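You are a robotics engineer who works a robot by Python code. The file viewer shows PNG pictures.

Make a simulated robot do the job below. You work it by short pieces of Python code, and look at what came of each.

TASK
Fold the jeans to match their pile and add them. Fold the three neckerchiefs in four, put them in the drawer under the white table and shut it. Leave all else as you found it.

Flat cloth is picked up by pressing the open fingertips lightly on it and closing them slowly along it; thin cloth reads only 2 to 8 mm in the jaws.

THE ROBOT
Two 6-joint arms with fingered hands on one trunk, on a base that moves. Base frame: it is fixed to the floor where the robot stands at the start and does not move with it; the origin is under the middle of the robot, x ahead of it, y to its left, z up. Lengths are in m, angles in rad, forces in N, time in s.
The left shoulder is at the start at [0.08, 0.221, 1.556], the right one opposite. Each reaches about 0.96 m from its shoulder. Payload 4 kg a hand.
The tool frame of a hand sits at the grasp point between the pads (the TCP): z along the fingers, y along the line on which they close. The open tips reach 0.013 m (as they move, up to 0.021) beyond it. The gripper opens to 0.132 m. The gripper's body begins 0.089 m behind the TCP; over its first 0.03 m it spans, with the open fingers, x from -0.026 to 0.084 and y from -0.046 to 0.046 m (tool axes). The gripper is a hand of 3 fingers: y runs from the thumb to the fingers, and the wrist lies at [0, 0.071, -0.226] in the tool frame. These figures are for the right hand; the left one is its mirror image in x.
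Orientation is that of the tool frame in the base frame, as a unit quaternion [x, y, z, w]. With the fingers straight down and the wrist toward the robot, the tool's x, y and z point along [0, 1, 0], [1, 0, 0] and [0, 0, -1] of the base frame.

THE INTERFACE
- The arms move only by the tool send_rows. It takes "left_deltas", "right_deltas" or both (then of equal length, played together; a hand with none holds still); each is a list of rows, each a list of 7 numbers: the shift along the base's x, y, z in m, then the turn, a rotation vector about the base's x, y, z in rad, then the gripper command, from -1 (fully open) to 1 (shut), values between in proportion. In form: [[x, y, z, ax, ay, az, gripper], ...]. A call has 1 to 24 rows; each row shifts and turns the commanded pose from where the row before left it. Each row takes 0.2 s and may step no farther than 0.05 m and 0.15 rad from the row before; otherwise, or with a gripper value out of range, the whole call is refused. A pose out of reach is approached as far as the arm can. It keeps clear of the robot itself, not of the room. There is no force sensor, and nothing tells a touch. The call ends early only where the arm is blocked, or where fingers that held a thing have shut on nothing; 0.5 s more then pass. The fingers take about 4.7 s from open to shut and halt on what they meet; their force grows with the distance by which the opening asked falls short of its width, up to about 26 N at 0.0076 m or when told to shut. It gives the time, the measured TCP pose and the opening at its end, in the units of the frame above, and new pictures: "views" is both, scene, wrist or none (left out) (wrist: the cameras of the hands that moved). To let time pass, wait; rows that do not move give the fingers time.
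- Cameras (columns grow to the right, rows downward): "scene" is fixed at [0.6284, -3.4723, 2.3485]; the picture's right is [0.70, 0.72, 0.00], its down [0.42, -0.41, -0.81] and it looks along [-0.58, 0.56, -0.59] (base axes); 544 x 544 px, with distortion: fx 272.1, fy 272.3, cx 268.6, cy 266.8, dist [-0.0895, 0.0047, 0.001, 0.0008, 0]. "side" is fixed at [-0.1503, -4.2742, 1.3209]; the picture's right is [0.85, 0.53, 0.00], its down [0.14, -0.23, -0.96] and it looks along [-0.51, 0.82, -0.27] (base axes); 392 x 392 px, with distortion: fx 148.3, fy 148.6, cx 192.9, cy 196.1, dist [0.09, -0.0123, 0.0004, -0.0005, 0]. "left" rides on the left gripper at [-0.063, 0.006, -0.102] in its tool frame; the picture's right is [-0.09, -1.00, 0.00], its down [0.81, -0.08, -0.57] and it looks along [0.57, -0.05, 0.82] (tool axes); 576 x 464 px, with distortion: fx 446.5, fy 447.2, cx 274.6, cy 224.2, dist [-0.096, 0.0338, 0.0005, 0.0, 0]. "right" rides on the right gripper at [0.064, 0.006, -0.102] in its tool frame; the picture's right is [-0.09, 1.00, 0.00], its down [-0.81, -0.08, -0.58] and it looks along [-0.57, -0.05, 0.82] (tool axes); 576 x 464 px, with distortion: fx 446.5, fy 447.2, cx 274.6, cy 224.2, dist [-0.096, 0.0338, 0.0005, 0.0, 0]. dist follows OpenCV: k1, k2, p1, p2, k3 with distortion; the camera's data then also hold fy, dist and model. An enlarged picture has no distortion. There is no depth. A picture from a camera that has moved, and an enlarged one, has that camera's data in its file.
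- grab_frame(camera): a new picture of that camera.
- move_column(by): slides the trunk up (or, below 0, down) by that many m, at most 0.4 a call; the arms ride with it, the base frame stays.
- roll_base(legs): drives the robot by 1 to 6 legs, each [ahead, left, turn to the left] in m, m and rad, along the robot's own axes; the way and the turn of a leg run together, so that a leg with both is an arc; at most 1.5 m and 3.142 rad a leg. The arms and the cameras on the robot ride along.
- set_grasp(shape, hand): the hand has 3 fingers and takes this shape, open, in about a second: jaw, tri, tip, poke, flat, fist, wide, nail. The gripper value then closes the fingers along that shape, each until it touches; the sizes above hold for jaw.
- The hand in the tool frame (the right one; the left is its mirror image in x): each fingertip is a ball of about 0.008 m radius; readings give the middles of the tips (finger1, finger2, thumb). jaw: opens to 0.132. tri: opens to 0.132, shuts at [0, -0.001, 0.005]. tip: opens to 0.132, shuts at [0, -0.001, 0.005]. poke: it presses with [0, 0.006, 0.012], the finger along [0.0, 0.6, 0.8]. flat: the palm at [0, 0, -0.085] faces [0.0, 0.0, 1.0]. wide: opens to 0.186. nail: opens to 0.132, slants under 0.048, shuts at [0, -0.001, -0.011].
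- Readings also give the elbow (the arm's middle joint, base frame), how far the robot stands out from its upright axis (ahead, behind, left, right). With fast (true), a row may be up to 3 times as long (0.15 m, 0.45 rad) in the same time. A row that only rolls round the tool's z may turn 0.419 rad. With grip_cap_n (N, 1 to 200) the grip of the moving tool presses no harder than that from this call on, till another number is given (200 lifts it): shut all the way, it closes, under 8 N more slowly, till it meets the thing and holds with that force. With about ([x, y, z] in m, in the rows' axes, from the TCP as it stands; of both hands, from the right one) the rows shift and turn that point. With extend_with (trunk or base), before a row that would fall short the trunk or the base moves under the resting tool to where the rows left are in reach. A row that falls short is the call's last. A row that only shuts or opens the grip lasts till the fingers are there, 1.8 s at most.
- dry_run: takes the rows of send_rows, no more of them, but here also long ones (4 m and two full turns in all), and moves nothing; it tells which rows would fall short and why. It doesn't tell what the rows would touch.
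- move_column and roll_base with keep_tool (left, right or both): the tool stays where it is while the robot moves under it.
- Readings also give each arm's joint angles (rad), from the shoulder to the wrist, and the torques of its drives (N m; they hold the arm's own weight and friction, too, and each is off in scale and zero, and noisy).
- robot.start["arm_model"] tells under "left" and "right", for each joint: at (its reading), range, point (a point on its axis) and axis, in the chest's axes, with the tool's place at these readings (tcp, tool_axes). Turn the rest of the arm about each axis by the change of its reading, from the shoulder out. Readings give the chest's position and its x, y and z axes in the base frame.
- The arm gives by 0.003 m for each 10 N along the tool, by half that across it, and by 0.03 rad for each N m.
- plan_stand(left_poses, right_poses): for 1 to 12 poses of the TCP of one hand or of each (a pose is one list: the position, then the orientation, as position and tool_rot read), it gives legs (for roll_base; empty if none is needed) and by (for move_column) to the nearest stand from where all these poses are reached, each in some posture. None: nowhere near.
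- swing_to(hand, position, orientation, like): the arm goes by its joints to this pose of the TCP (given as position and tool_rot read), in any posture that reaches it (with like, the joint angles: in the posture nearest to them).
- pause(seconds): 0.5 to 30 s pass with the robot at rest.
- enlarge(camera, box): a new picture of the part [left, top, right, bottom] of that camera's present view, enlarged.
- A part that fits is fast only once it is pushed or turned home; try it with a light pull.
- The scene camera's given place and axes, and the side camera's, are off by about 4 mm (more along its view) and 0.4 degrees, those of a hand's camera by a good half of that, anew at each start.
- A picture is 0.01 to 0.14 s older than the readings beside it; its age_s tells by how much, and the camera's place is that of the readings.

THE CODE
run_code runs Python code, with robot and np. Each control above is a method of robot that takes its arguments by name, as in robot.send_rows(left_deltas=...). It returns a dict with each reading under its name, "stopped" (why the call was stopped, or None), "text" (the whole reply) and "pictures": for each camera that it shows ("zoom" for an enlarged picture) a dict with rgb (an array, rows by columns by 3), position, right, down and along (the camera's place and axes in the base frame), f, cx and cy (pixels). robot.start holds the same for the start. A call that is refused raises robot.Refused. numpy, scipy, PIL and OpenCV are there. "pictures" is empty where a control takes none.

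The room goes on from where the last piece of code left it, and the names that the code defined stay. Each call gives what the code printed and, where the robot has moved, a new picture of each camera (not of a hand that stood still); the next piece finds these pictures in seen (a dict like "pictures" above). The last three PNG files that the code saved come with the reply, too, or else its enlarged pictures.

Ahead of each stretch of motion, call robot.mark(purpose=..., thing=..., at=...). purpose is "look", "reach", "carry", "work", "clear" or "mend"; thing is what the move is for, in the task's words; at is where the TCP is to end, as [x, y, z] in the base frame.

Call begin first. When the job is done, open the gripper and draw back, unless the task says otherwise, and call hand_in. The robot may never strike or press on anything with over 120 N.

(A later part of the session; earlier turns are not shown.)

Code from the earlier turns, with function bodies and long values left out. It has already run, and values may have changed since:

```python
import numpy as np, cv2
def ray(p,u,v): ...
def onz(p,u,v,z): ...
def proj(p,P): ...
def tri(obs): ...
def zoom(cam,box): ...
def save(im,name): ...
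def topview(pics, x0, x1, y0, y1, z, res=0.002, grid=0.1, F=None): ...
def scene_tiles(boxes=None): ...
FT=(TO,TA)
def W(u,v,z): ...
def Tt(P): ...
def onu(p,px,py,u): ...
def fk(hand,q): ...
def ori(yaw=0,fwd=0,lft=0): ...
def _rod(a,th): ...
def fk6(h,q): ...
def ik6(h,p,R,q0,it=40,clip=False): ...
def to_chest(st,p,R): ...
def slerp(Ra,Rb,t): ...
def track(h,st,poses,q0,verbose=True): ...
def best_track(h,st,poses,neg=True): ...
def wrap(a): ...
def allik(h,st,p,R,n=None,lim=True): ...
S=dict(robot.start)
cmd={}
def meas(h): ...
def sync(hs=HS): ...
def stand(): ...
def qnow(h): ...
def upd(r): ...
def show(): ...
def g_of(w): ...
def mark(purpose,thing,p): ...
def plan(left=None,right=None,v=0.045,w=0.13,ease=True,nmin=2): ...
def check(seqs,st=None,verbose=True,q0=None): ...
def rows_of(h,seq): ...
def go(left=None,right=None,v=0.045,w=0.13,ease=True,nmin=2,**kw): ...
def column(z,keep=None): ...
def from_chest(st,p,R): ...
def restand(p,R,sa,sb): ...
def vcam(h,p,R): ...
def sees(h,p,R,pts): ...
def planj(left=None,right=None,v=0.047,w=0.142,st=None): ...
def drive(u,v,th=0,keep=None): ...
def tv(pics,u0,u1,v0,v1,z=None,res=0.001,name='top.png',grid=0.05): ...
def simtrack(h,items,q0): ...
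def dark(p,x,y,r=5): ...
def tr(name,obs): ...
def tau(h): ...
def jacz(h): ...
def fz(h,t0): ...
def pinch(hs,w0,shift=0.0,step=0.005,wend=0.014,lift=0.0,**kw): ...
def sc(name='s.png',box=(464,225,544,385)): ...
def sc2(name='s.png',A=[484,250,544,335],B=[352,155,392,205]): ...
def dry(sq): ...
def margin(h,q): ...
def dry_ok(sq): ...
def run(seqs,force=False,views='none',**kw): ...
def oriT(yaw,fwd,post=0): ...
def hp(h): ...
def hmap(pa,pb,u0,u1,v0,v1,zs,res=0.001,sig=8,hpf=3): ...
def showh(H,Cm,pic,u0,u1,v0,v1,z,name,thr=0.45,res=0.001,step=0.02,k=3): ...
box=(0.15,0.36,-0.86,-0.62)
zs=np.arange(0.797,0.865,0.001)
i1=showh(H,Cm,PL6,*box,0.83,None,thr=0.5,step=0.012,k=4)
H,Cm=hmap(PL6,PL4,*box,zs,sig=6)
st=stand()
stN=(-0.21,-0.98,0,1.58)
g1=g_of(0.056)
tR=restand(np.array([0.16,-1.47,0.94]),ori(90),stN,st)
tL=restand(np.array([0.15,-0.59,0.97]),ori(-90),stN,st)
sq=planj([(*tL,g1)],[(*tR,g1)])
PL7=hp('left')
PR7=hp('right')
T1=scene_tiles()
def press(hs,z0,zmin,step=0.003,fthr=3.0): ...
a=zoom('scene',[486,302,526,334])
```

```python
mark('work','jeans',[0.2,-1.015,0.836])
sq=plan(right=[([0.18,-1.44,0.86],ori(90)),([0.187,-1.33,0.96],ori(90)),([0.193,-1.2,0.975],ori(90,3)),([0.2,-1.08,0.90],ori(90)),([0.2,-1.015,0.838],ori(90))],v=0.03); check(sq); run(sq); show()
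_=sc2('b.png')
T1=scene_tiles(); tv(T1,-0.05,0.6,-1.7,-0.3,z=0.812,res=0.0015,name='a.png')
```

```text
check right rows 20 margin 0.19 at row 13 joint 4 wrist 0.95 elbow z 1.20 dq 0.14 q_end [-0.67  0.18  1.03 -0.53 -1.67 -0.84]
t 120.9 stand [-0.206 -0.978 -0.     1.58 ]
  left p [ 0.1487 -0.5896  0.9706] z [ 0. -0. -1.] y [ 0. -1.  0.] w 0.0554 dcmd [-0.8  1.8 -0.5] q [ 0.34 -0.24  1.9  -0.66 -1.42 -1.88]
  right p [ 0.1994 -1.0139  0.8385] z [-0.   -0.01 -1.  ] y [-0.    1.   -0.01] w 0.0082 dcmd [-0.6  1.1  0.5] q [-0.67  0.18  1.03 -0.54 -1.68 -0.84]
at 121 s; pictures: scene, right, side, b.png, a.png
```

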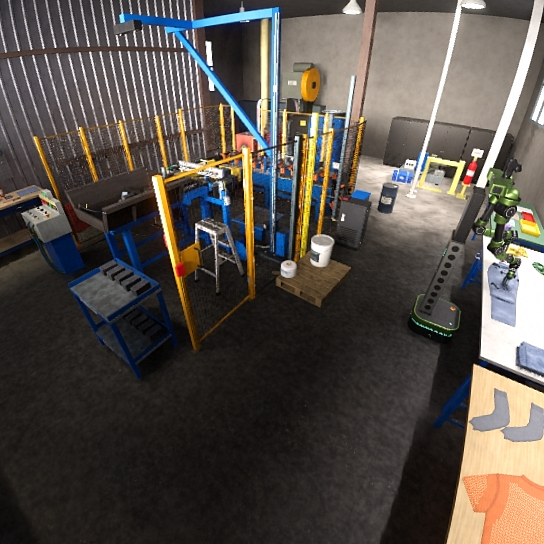

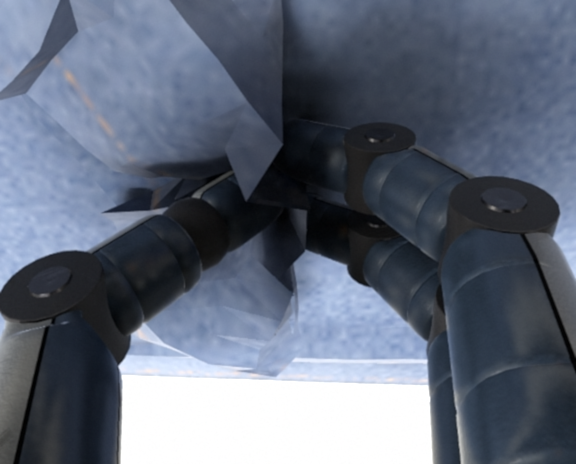

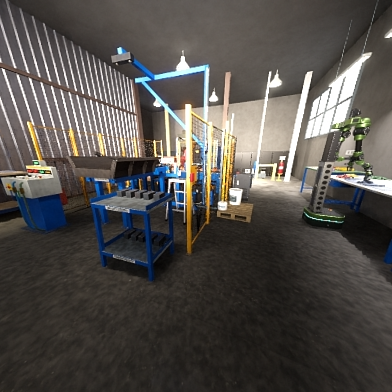

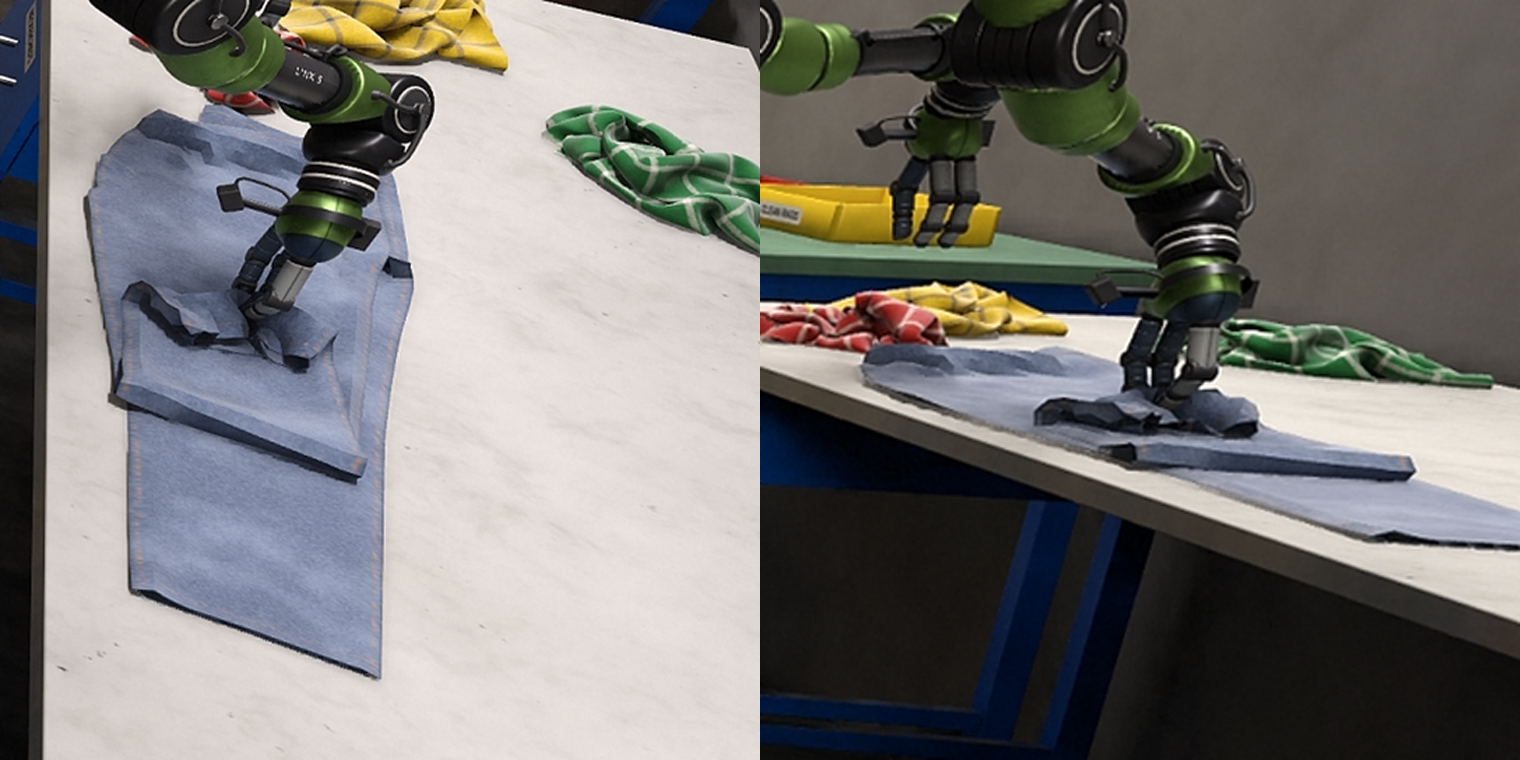

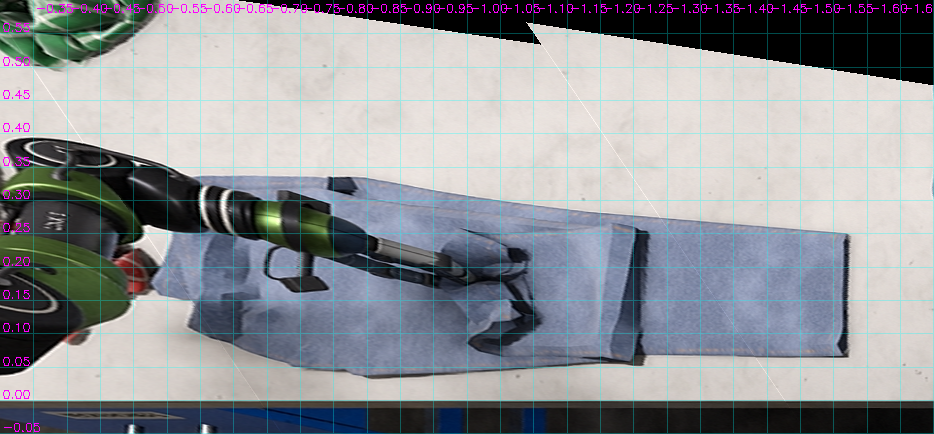

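```python
g1=g_of(0.045)
go(right=[([0.2,-1.015,0.84],ori(90),g1)],nmin=7)
go(right=[([0.195,-1.02,0.868],ori(90),g1),([0.19,-1.07,0.875],ori(90),g1)],v=0.02); show()
PR8=hp('right')
a=zoom('scene',[486,276,526,308]); save(np.hstack([cv2.resize(a['rgb'],(800,800),interpolation=cv2.INTER_CUBIC),topview([PR8],0.1,0.34,-1.17,-0.93,0.825,0.0003,0.02,FT)[:800]]),'a.png')
```

```text
t 125.3 stand [-0.206 -0.978 -0.     1.58 ]
  left p [ 0.1489 -0.5899  0.9707] z [ 0. -0. -1.] y [ 0. -1.  0.] w 0.0554 dcmd [-0.6  1.6 -0.4] q [ 0.33 -0.24  1.89 -0.66 -1.42 -1.88]
  right p [ 0.1889 -1.0696  0.8757] z [-0. -0. -1.] y [-0.  1. -0.] w 0.0451 dcmd [-1.1  0.4  0.7] q [-0.56  0.02  1.35 -0.59 -1.76 -1.  ]
at 125 s; pictures: scene, right, side, a.png
```

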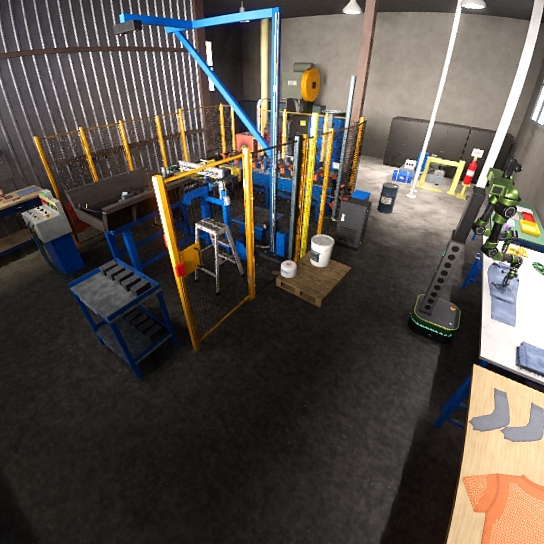

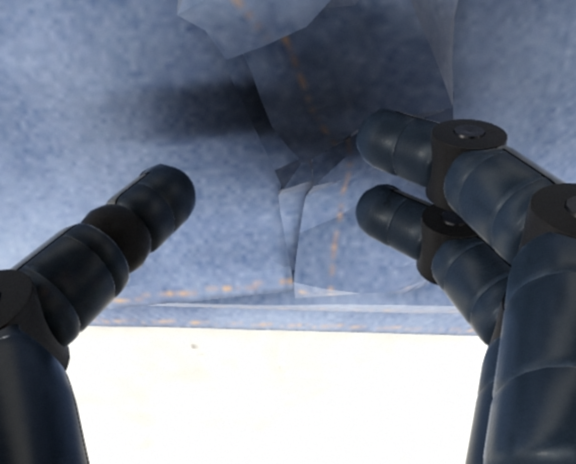

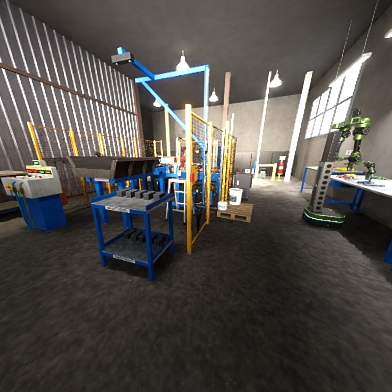

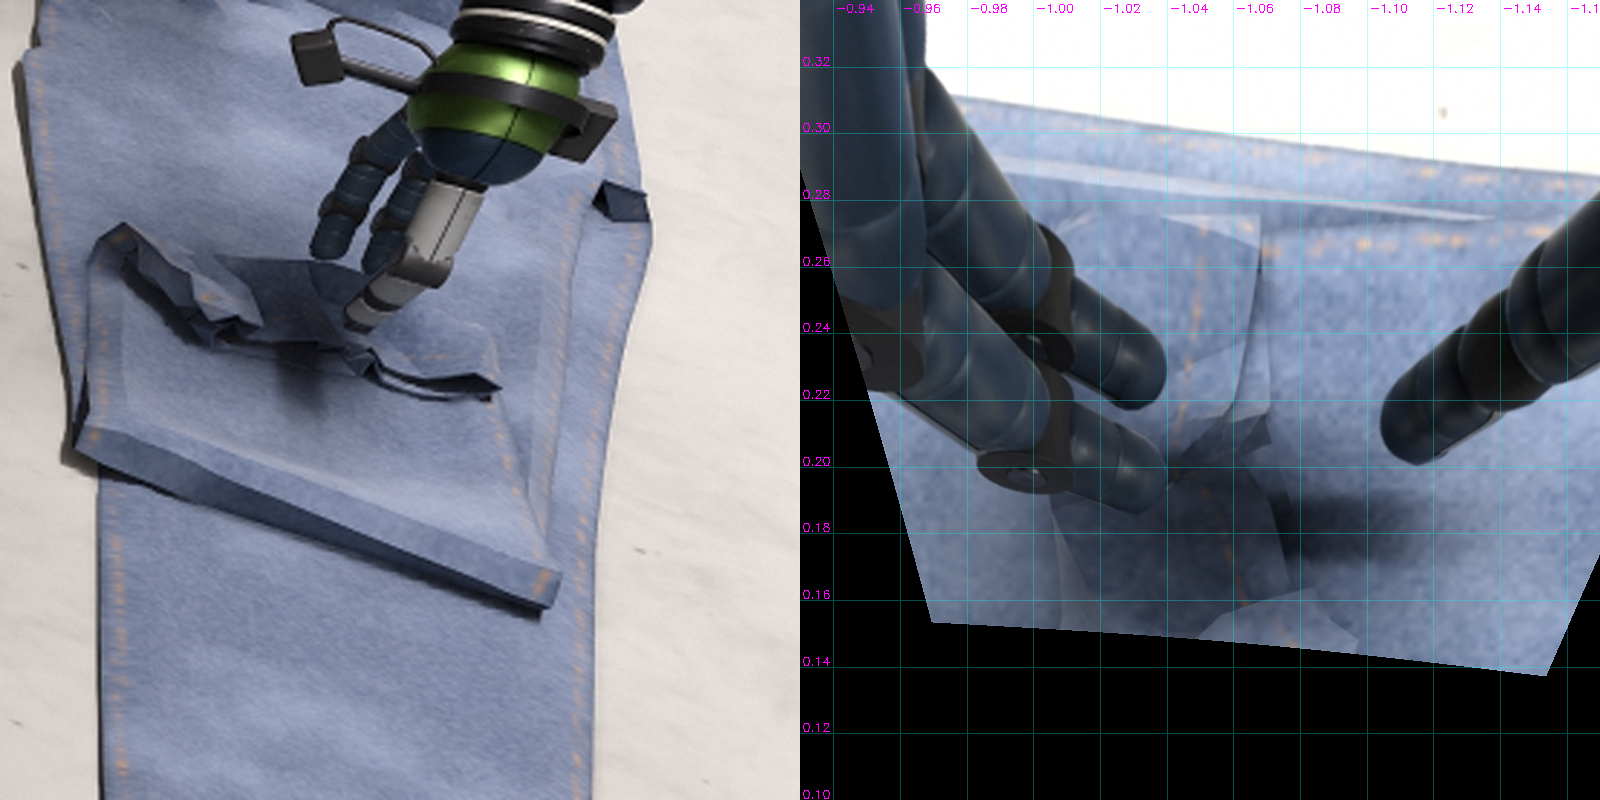

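```python
mark('mend','jeans',[0.2,-0.92,0.84])
g1=g_of(0.012)
go(right=[([0.195,-1.055,0.86],ori(90),g1)],nmin=6)
go(right=[([0.195,-1.052,0.826],ori(90),g1)],v=0.012); show()
sq=plan(right=[([0.197,-0.95,0.825],ori(92),g1),([0.2,-0.925,0.83],ori(94),g1),([0.2,-0.905,0.865],ori(96),g1)],v=0.016); check(sq); run(sq); show()
a=zoom('scene',[486,270,526,302]); save(cv2.resize(a['rgb'],(800,800),interpolation=cv2.INTER_CUBIC),'a.png')
```

```text
t 128.2 stand [-0.206 -0.978 -0.     1.58 ]
  left p [ 0.1488 -0.5897  0.9706] z [ 0. -0. -1.] y [ 0. -1.  0.] w 0.0554 dcmd [-0.7  1.8 -0.5] q [ 0.33 -0.24  1.89 -0.66 -1.42 -1.88]
  right p [ 0.1943 -1.052   0.8271] z [-0.   -0.01 -1.  ] y [-0.    1.   -0.01] w 0.012 dcmd [-0.7  0.   1.1] q [-0.6   0.12  1.08 -0.56 -1.63 -0.88]
check right rows 12 margin 0.29 at row 8 joint 2 wrist 1.58 elbow z 1.21 dq 0.09 q_end [-0.85  0.39  0.82 -0.49 -1.71 -0.76]
t 131.2 stand [-0.206 -0.978 -0.     1.58 ]
  left p [ 0.1491 -0.5891  0.9703] z [ 0. -0. -1.] y [ 0. -1.  0.] w 0.0554 dcmd [-0.4  2.3 -0.8] q [ 0.33 -0.24  1.89 -0.66 -1.42 -1.88]
  right p [ 0.1995 -0.9041  0.8661] z [-0.   -0.01 -1.  ] y [-0.1   0.99 -0.01] w 0.0119 dcmd [-0.5  0.9  1.1] q [-0.85  0.39  0.83 -0.5  -1.72 -0.76]
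at 132 s; pictures: scene, right, side, a.png
```

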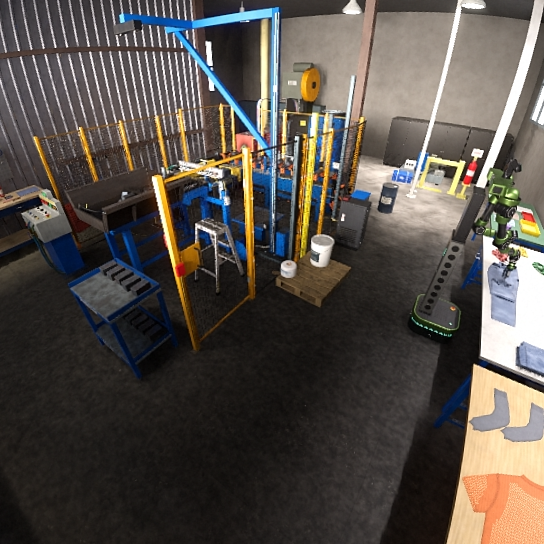

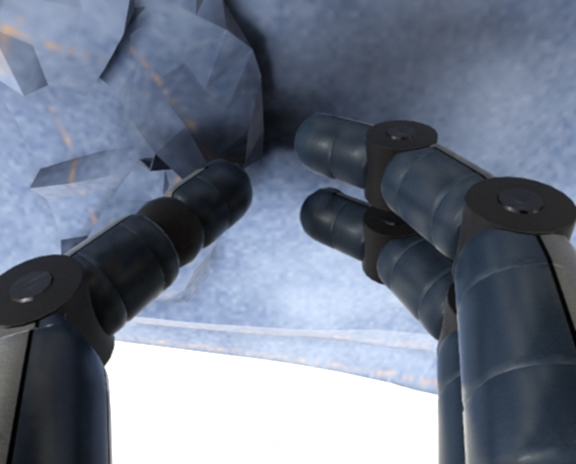

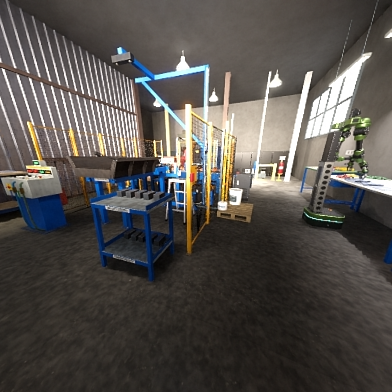

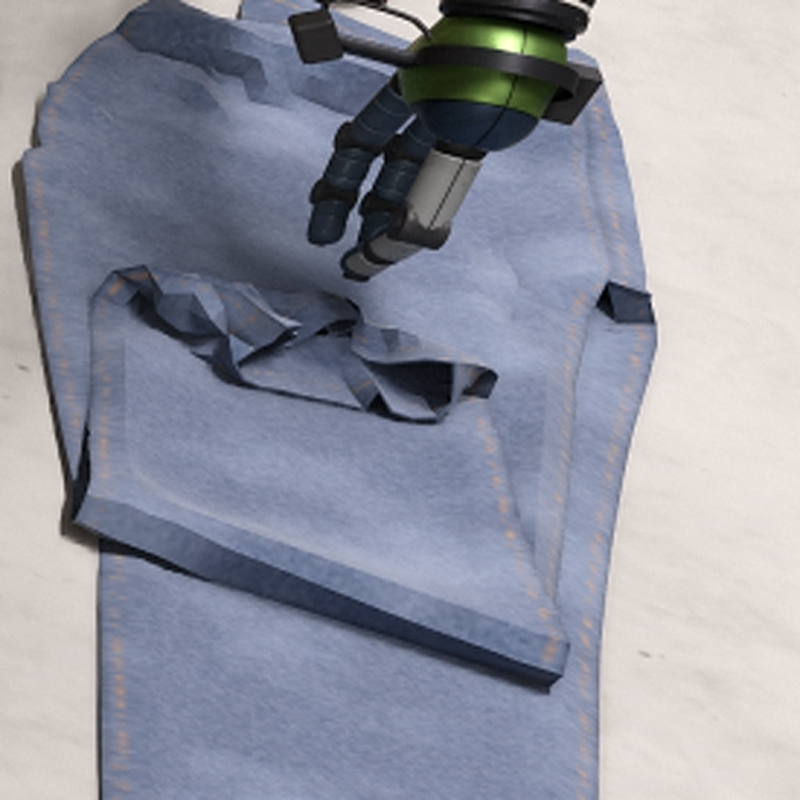

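```python
PR9=hp('right')
g1=g_of(0.045)
go(right=[([0.15,-1.0,0.93],ori(92),g1)],v=0.03); show()
PR10=hp('right')
box=(0.08,0.33,-1.12,-0.87); zs=np.arange(0.797,0.87,0.001)
H,Cm=hmap(PR10,PR9,*box,zs,sig=5); i1=showh(H,Cm,PR10,*box,0.83,None,thr=0.55,step=0.015,k=4)
a=zoom('scene',[488,276,520,300]); save(i1,'a.png'); save(cv2.resize(a['rgb'],None,fx=2,fy=2,interpolation=cv2.INTER_CUBIC),'b.png')
```

```text
check right rows 6 margin 0.02 at row 5 joint 4 wrist 1.75 elbow z 1.21 dq 0.17 q_end [-0.78  0.01  1.52 -0.54 -1.99 -0.93]
Traceback (most recent call last):
  File "code60", line 4, in <module>
    go(right=[([0.15,-1.0,0.93],ori(92),g1)],v=0.03); show()
    ~~^^^^^^^^^^^^^^^^^^^^^^^^^^^^^^^^^^^^^^^^^^^^^^
  File "code11", line 84, in go
    def go(left=None,right=None,v=0.045,w=0.13,ease=True,nmin=2,**kw): return run(plan(left,right,v,w,ease,nmin),**kw)
                                                                              ~~~^^^^^^^^^^^^^^^^^^^^^^^^^^^^^^^^^^^^^
  File "code30", line 10, in run
    check(seqs); raise RuntimeError('path outside limits')
                 ^^^^^^^^^^^^^^^^^^^^^^^^^^^^^^^^^^^^^^^^^
RuntimeError: path outside limits
at 132 s; pictures: none, as the robot has not moved
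```

```python
go(right=[([0.15,-1.0,0.93],ori(100,5),g1)],v=0.03); show()
PR10=hp('right')
box=(0.08,0.33,-1.12,-0.87); zs=np.arange(0.797,0.87,0.001)
H,Cm=hmap(PR10,PR9,*box,zs,sig=5); i1=showh(H,Cm,PR10,*box,0.83,None,thr=0.55,step=0.015,k=4)
a=zoom('scene',[488,276,520,300]); save(i1,'a.png'); save(cv2.resize(a['rgb'],None,fx=2,fy=2,interpolation=cv2.INTER_CUBIC),'b.png')
```

```text
t 133.5 stand [-0.206 -0.978 -0.     1.58 ]
  left p [ 0.1493 -0.5895  0.9704] z [ 0. -0. -1.] y [ 0. -1.  0.] w 0.0554 dcmd [-0.2  1.9 -0.7] q [ 0.33 -0.24  1.89 -0.66 -1.42 -1.88]
  right p [ 0.1495 -0.9992  0.9307] z [ 0.09 -0.01 -1.  ] y [-0.18  0.98 -0.02] w 0.0442 dcmd [-0.5  0.8  0.7] q [-0.83 -0.04  1.58 -0.63 -1.9  -0.98]
at 134 s; pictures: scene, right, side, a.png, b.png
```

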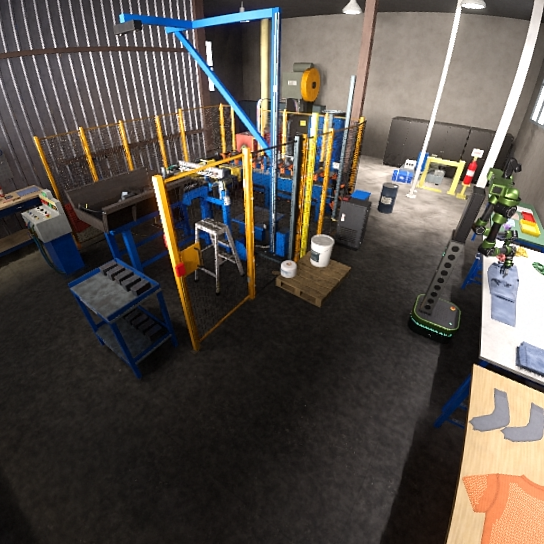

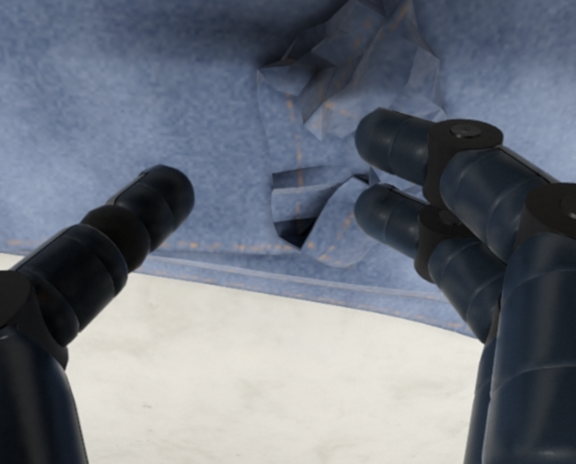

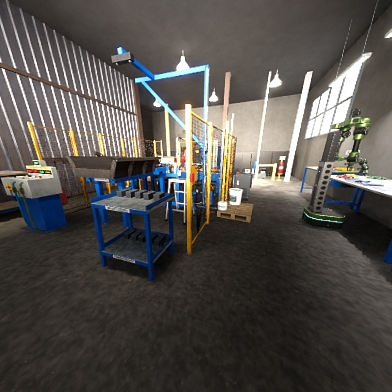

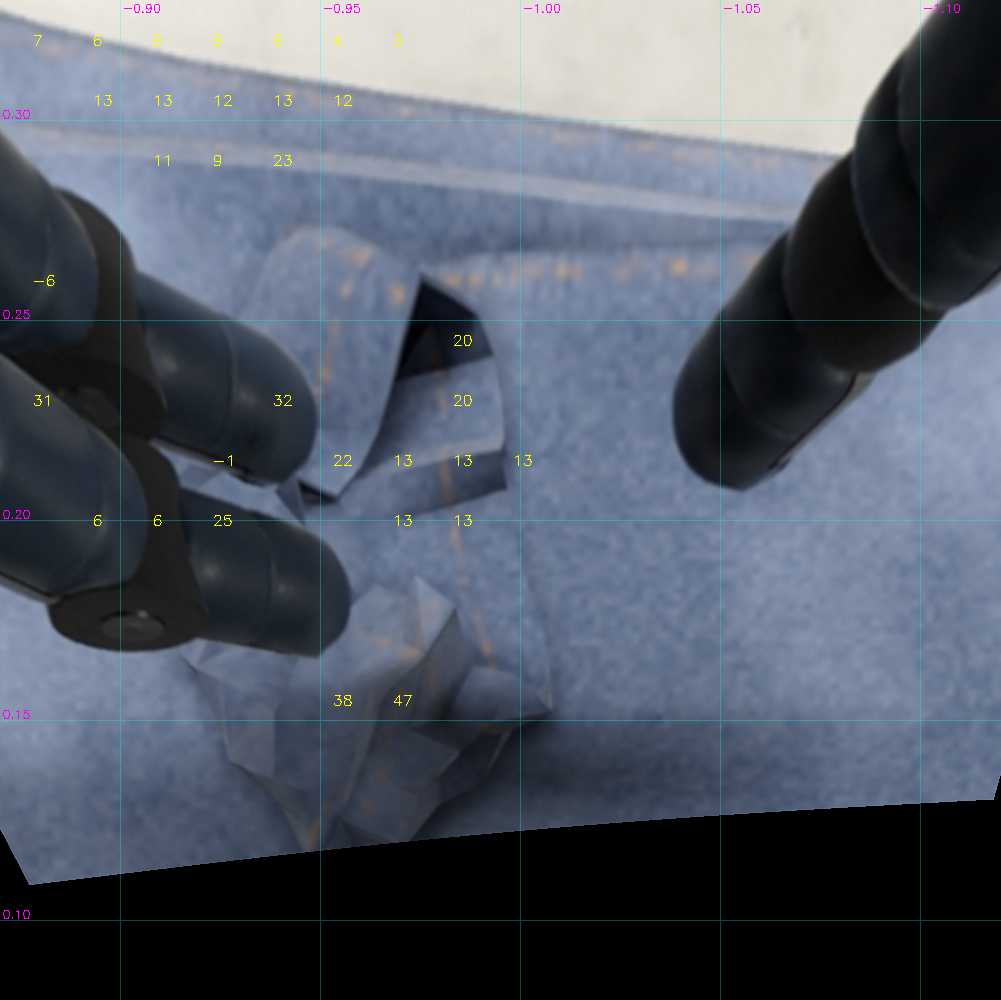

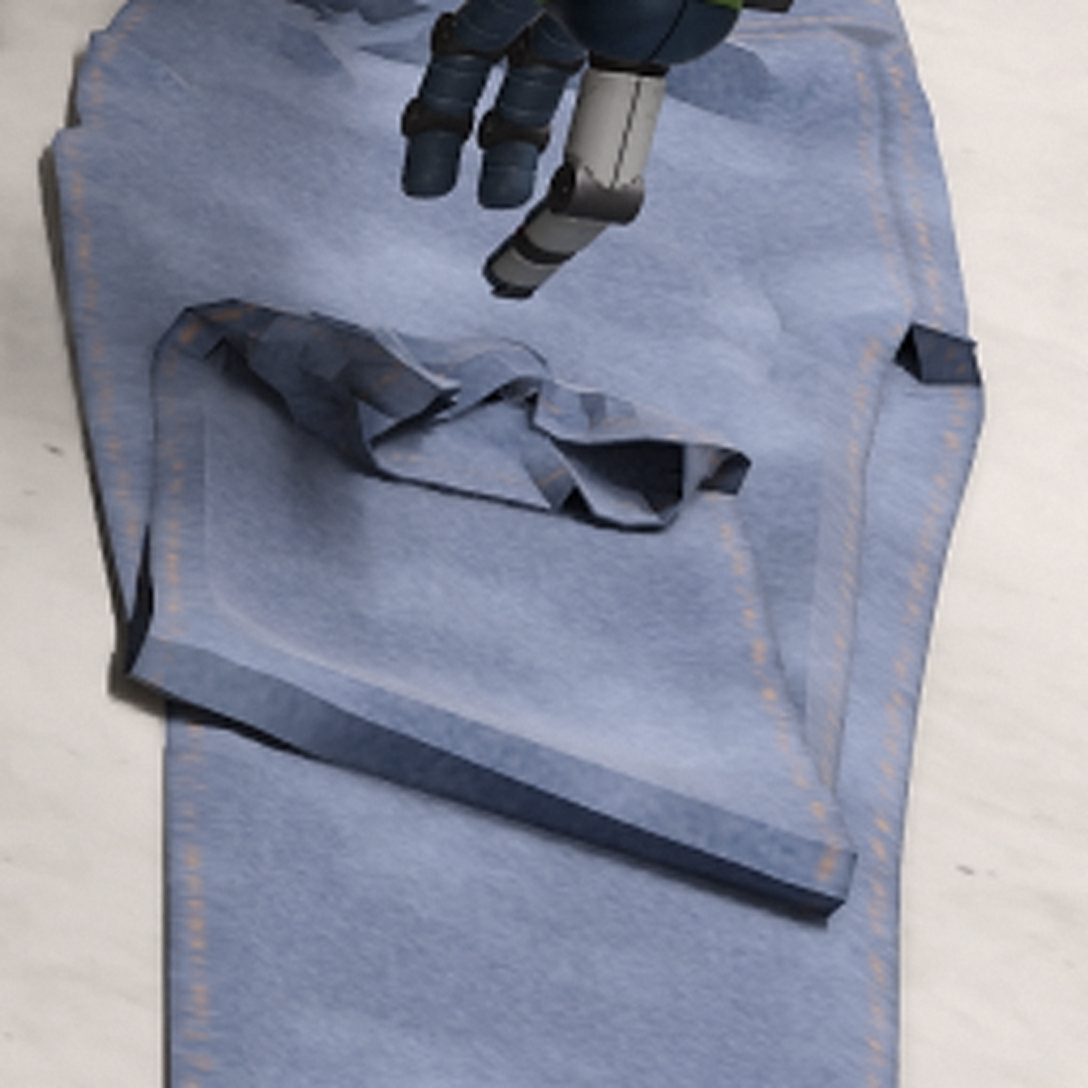

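```python
def scpt(p,x,y,z): 
    t=Tt(onz(p,x,y,z)); return t
print('fold B',scpt(a,135/2,672/2,0.812),scpt(a,830/2,915/2,0.812))
g1=g_of(0.04)
go(right=[([0.165,-0.975,0.88],ori(95,0),g1),([0.168,-0.975,0.843],ori(95,0),g1)],v=[0.025,0.015]); A=hp('right')['rgb']
pinch(['right'],0.04,0.0,grip_cap_n=12); show(); B=hp('right')['rgb']
go(right=[([0.15,-0.955,0.875],ori(95,0))],v=0.015); show()
a=zoom('scene',[486,270,526,302]); save(cv2.resize(a['rgb'],(800,800),interpolation=cv2.INTER_CUBIC),'a.png'); save(np.hstack([A,B]),'b.png')
```

```text
fold B [ 0.05981386 -1.21420239  0.812     ] [ 0.25946786 -1.23128608  0.812     ]
t 138.3 stand [-0.206 -0.978 -0.     1.58 ]
  left p [ 0.149  -0.5894  0.9705] z [ 0. -0. -1.] y [ 0. -1.  0.] w 0.0554 dcmd [-0.5  2.  -0.6] q [ 0.33 -0.24  1.89 -0.66 -1.42 -1.88]
  right p [ 0.1674 -0.974   0.8438] z [-0. -0. -1.] y [-0.09  1.   -0.  ] w 0.0083 dcmd [-0.6  1.   0.8] q [-0.8   0.17  1.07 -0.52 -1.72 -0.81]
t 139.6 stand [-0.206 -0.978 -0.     1.58 ]
  left p [ 0.149  -0.5894  0.9704] z [ 0. -0. -1.] y [ 0. -1.  0.] w 0.0554 dcmd [-0.5  2.  -0.7] q [ 0.33 -0.24  1.89 -0.66 -1.42 -1.88]
  right p [ 0.1499 -0.9543  0.8758] z [-0. -0. -1.] y [-0.09  1.   -0.  ] w 0.0077 dcmd [-0.1  0.7  0.8] q [-0.86  0.13  1.22 -0.5  -1.85 -0.81]
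at 140 s; pictures: scene, right, side, a.png, b.png
```

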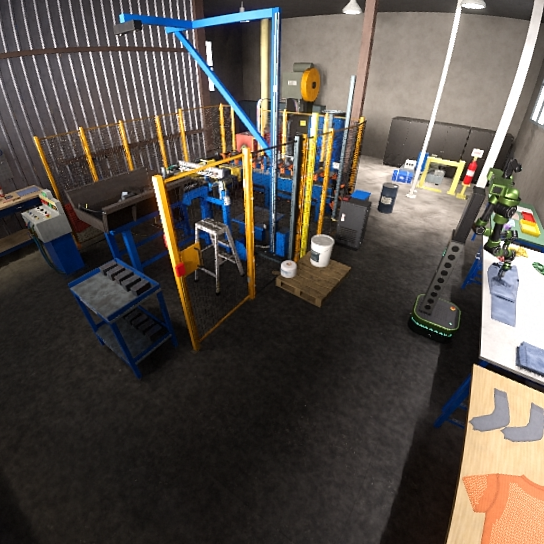

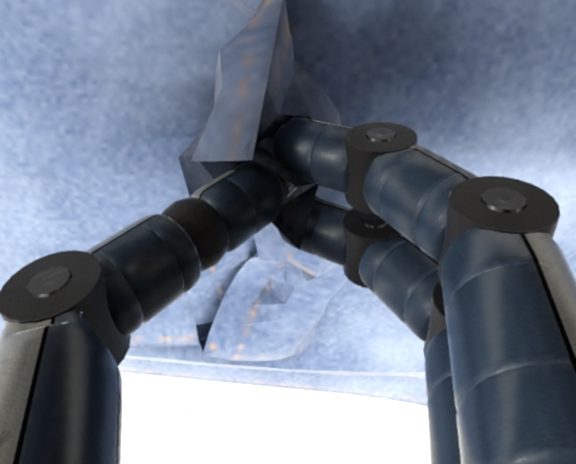

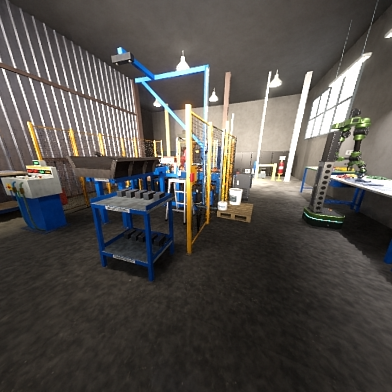

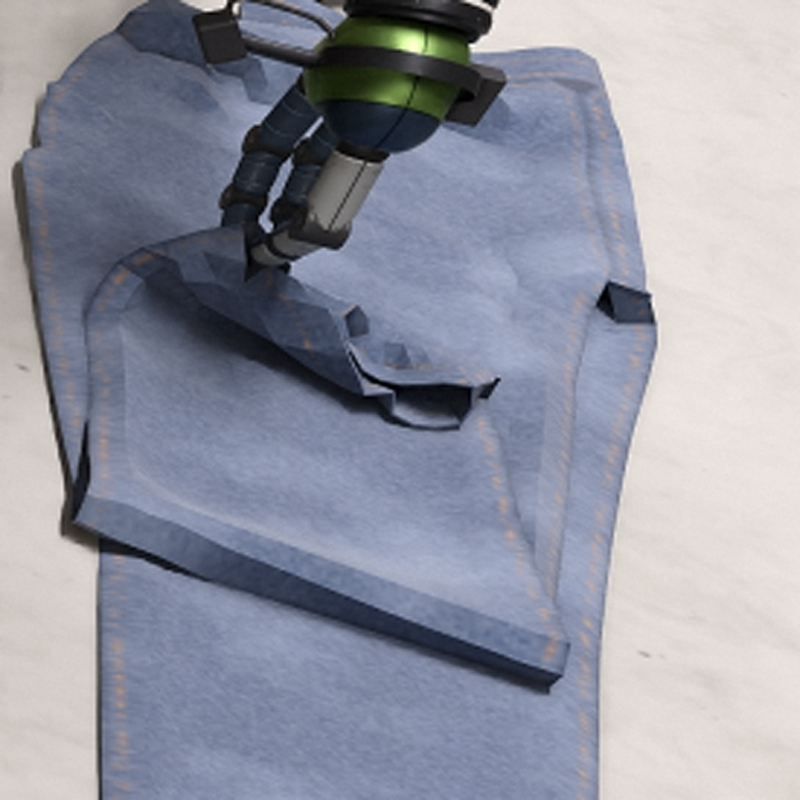

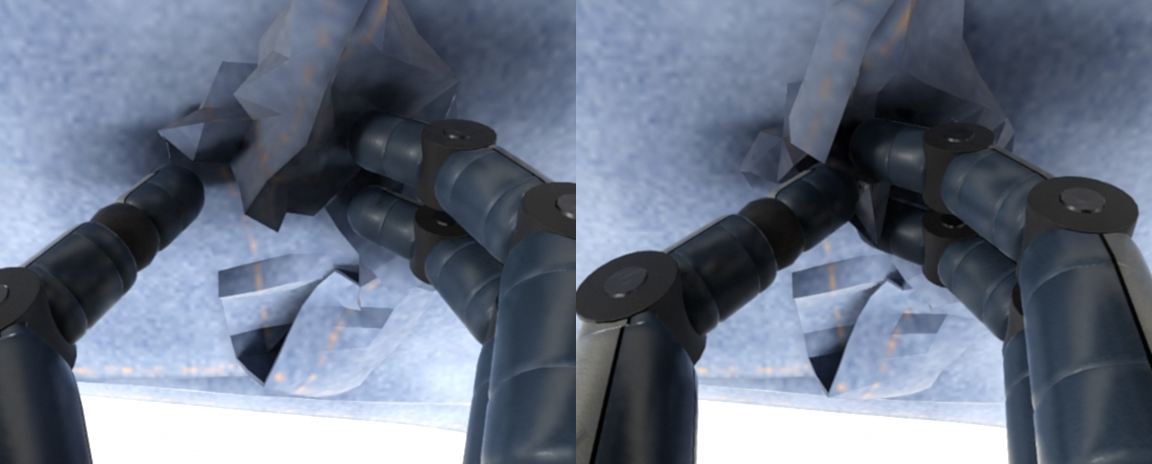

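```python
sq=plan(right=[([0.125,-1.02,0.95],ori(97,3)),([0.115,-1.14,1.05],ori(100,8))],v=0.035); check(sq); run(sq); show()
_=sc2('a.png',A=[484,262,534,325])
```

```text
check right rows 9 margin -0.00 at row 4 joint 4 wrist 1.88 elbow z 1.20 dq 0.17 q_end [-0.58 -0.38  2.22 -0.77 -1.93 -1.36]
check right rows 9 margin -0.00 at row 4 joint 4 wrist 1.88 elbow z 1.20 dq 0.17 q_end [-0.58 -0.38  2.22 -0.77 -1.93 -1.36]
Traceback (most recent call last):
  File "code63", line 2, in <module>
    sq=plan(right=[([0.125,-1.02,0.95],ori(97,3)),([0.115,-1.14,1.05],ori(100,8))],v=0.035); check(sq); run(sq); show()
                                                                                                        ~~~^^^^
  File "code30", line 10, in run
    check(seqs); raise RuntimeError('path outside limits')
                 ^^^^^^^^^^^^^^^^^^^^^^^^^^^^^^^^^^^^^^^^^
RuntimeError: path outside limits
at 140 s; pictures: none, as the robot has not moved
```

```python
sq=plan(right=[([0.13,-1.02,0.95],ori(115,0)),([0.125,-1.13,1.04],ori(135,0))],v=0.035); check(sq); run(sq); show()
_=sc2('a.png',A=[484,262,534,325])
```

```text
check right rows 8 margin 0.04 at row 7 joint 1 wrist 1.60 elbow z 1.20 dq 0.19 q_end [-0.54 -0.39  2.21 -0.67 -1.6  -1.92]
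t 141.8 stand [-0.206 -0.978 -0.     1.58 ]
  left p [ 0.149  -0.5899  0.9707] z [ 0. -0. -1.] y [ 0. -1.  0.] w 0.0554 dcmd [-0.5  1.5 -0.4] q [ 0.33 -0.24  1.89 -0.66 -1.42 -1.88]
  right p [ 0.1243 -1.1296  1.0416] z [ 0.   -0.01 -1.  ] y [-0.71  0.71 -0.01] w 0.0068 dcmd [-0.7  0.4  1.6] q [-0.54 -0.39  2.21 -0.68 -1.61 -1.92]
at 143 s; pictures: scene, right, side, a.png
```

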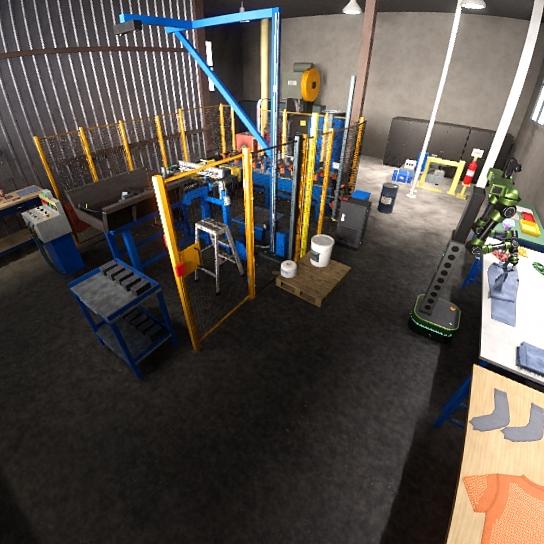

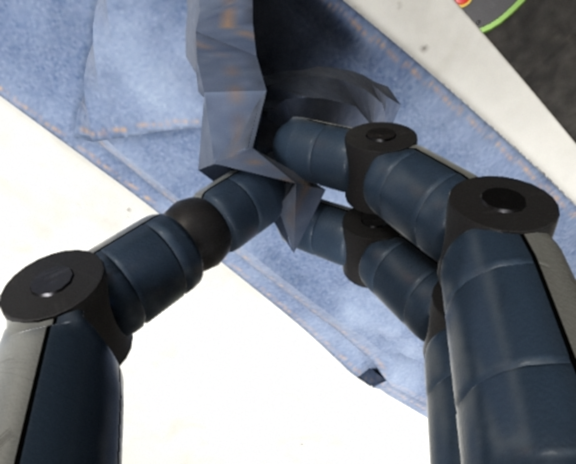

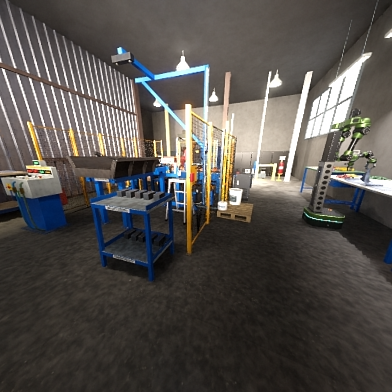

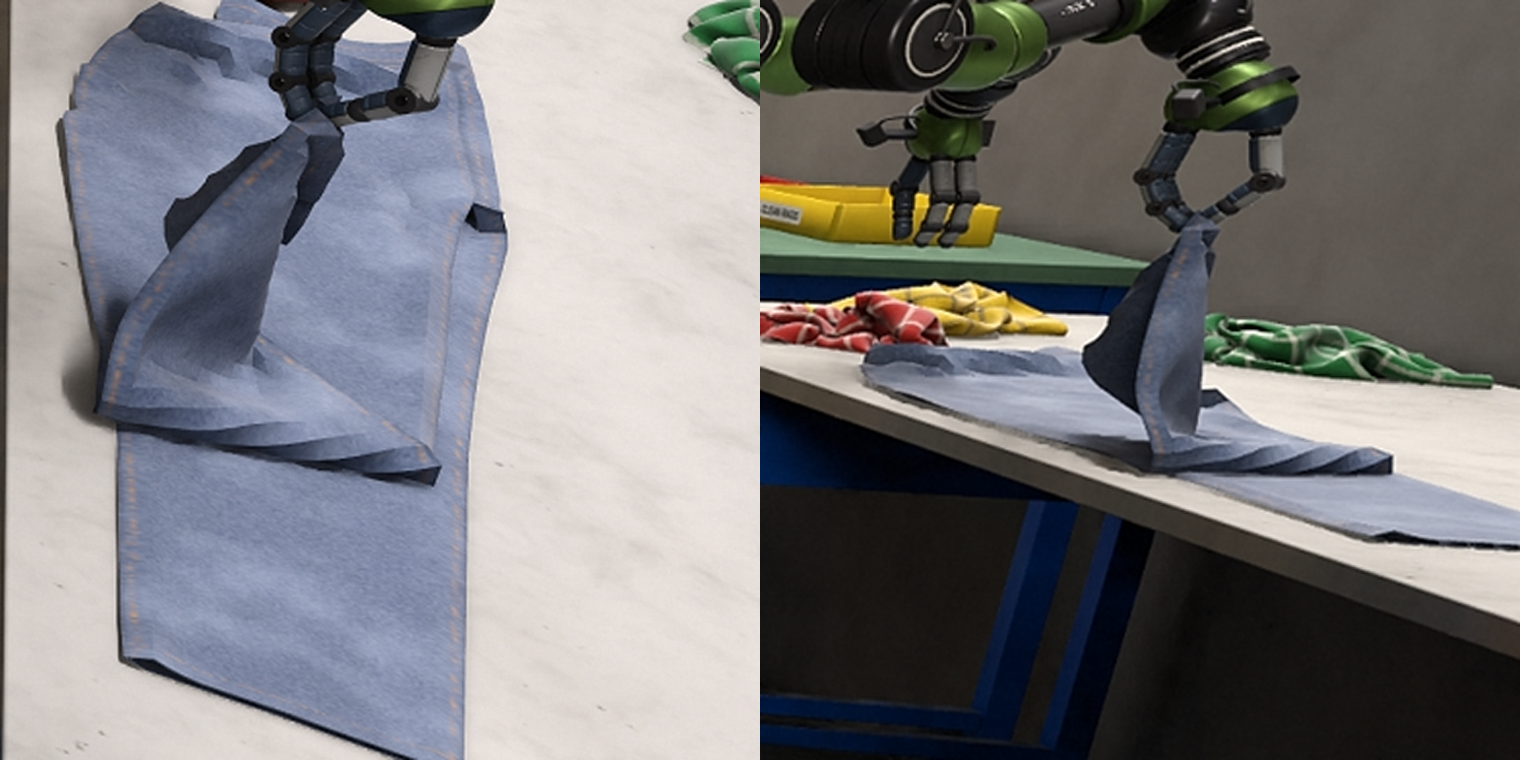

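```python
for yaw,f in ((90,15),(80,25),(70,35)):
    sq=plan(right=[([0.2,-1.1,1.04],ori((yaw+135)/2,f/2)),([0.28,-1.05,1.02],ori(yaw,f))],v=0.035); res=check(sq)
sq=plan(right=[([0.2,-1.1,1.04],ori(108,14)),([0.28,-1.05,1.02],ori(85,28))],v=0.035); check(sq); run(sq); show()
_=sc2('a.png',A=[484,262,534,325])
```

```text
check right rows 8 margin 0.07 at row 0 joint 1 wrist 1.63 elbow z 1.20 dq 0.14 q_end [-0.57  0.08  1.68 -0.75 -1.89 -1.11]
check right rows 10 margin 0.06 at row 0 joint 1 wrist 1.62 elbow z 1.20 dq 0.14 q_end [-0.6   0.02  1.73 -0.75 -1.88 -0.83]
check right rows 11 margin 0.05 at row 0 joint 1 wrist 1.62 elbow z 1.20 dq 0.16 q_end [-0.63 -0.04  1.77 -0.72 -1.83 -0.54]
check right rows 9 margin 0.05 at row 0 joint 1 wrist 1.62 elbow z 1.20 dq 0.16 q_end [-0.62 -0.02  1.75 -0.8  -1.81 -0.85]
t 146.4 stand [-0.206 -0.978 -0.     1.58 ]
  left p [ 0.1491 -0.5895  0.9705] z [ 0. -0. -1.] y [ 0. -1.  0.] w 0.0554 dcmd [-0.4  1.9 -0.6] q [ 0.33 -0.24  1.89 -0.66 -1.42 -1.88]
  right p [ 0.2792 -1.0492  1.021 ] z [ 0.47 -0.   -0.88] y [0.08 1.   0.04] w 0.007 dcmd [-0.8  0.8  1. ] q [-0.62 -0.02  1.75 -0.81 -1.82 -0.85]
at 148 s; pictures: scene, right, side, a.png
```

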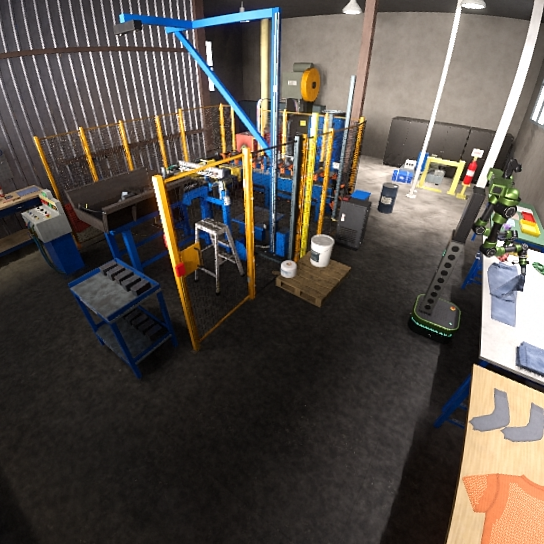

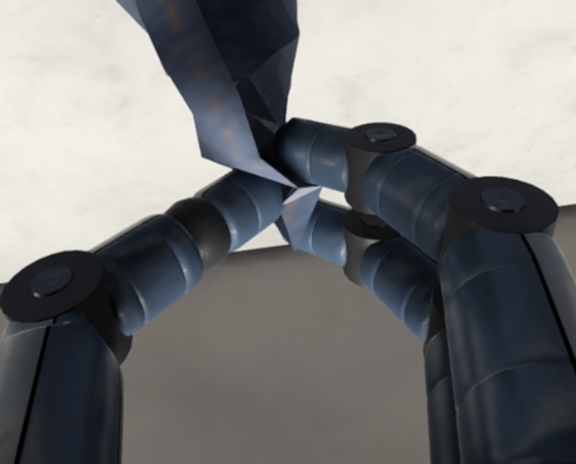

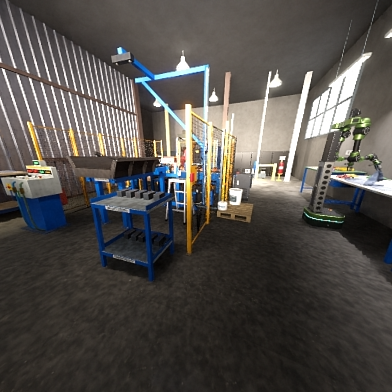

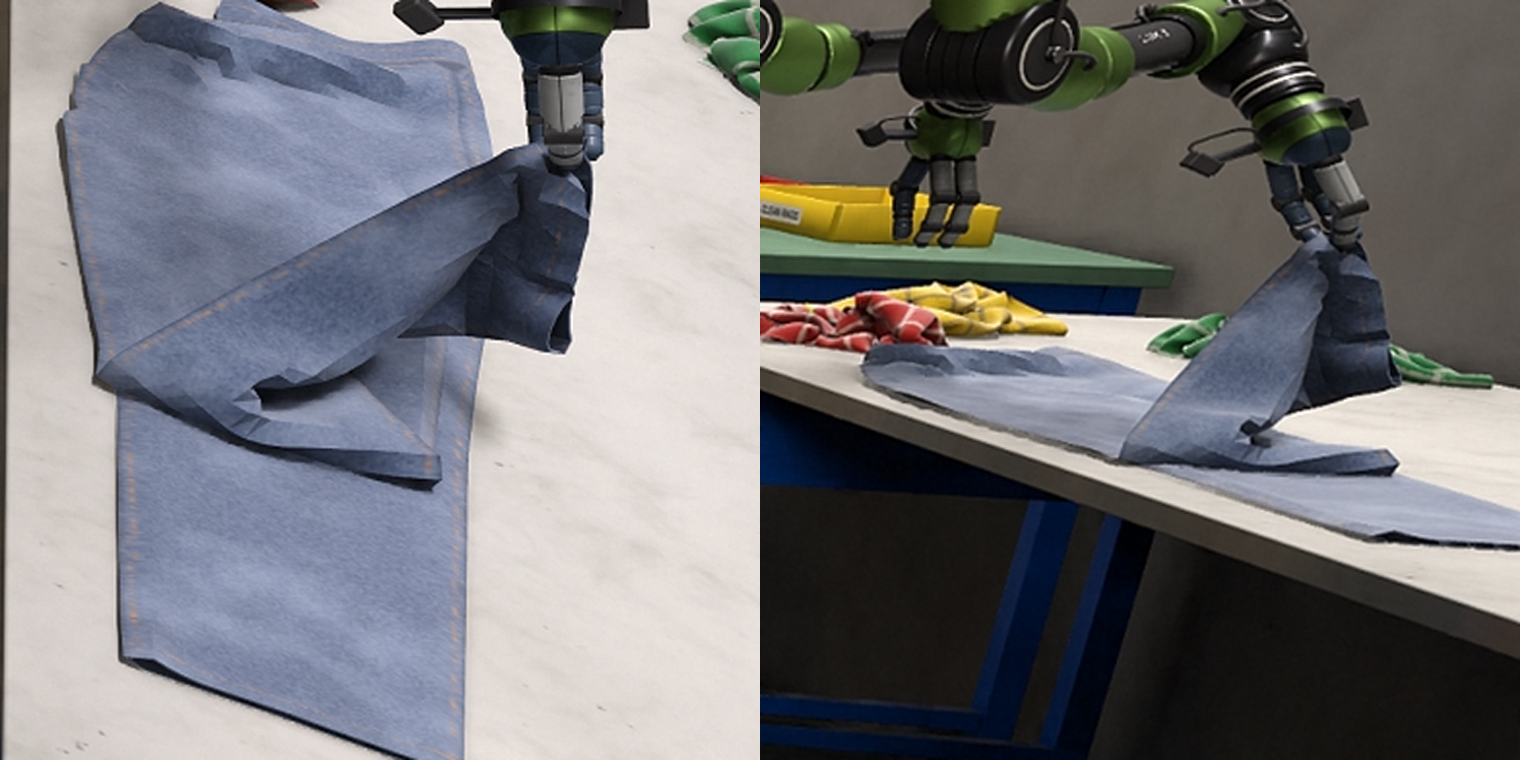

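```python
sq=plan(right=[([0.25,-1.2,1.06],ori(80,28)),([0.21,-1.37,1.05],ori(72,28))],v=0.035); check(sq); run(sq); show()
_=sc2('a.png',A=[484,270,544,340])
```

```text
check right rows 11 margin 0.12 at row 8 joint 1 wrist 1.37 elbow z 1.20 dq 0.13 q_end [ 0.4  -0.29  2.11 -0.53 -1.37 -1.5 ]
t 150.7 stand [-0.206 -0.978 -0.     1.58 ]
  left p [ 0.149  -0.5902  0.9708] z [ 0. -0. -1.] y [ 0. -1.  0.] w 0.0554 dcmd [-0.5  1.2 -0.3] q [ 0.33 -0.24  1.89 -0.66 -1.42 -1.88]
  right p [ 0.2094 -1.37    1.0512] z [ 0.47 -0.   -0.88] y [0.27 0.95 0.14] w 0.007 dcmd [-0.6  0.   1.2] q [ 0.4  -0.29  2.12 -0.53 -1.37 -1.5 ]
at 152 s; pictures: scene, right, side, a.png
```

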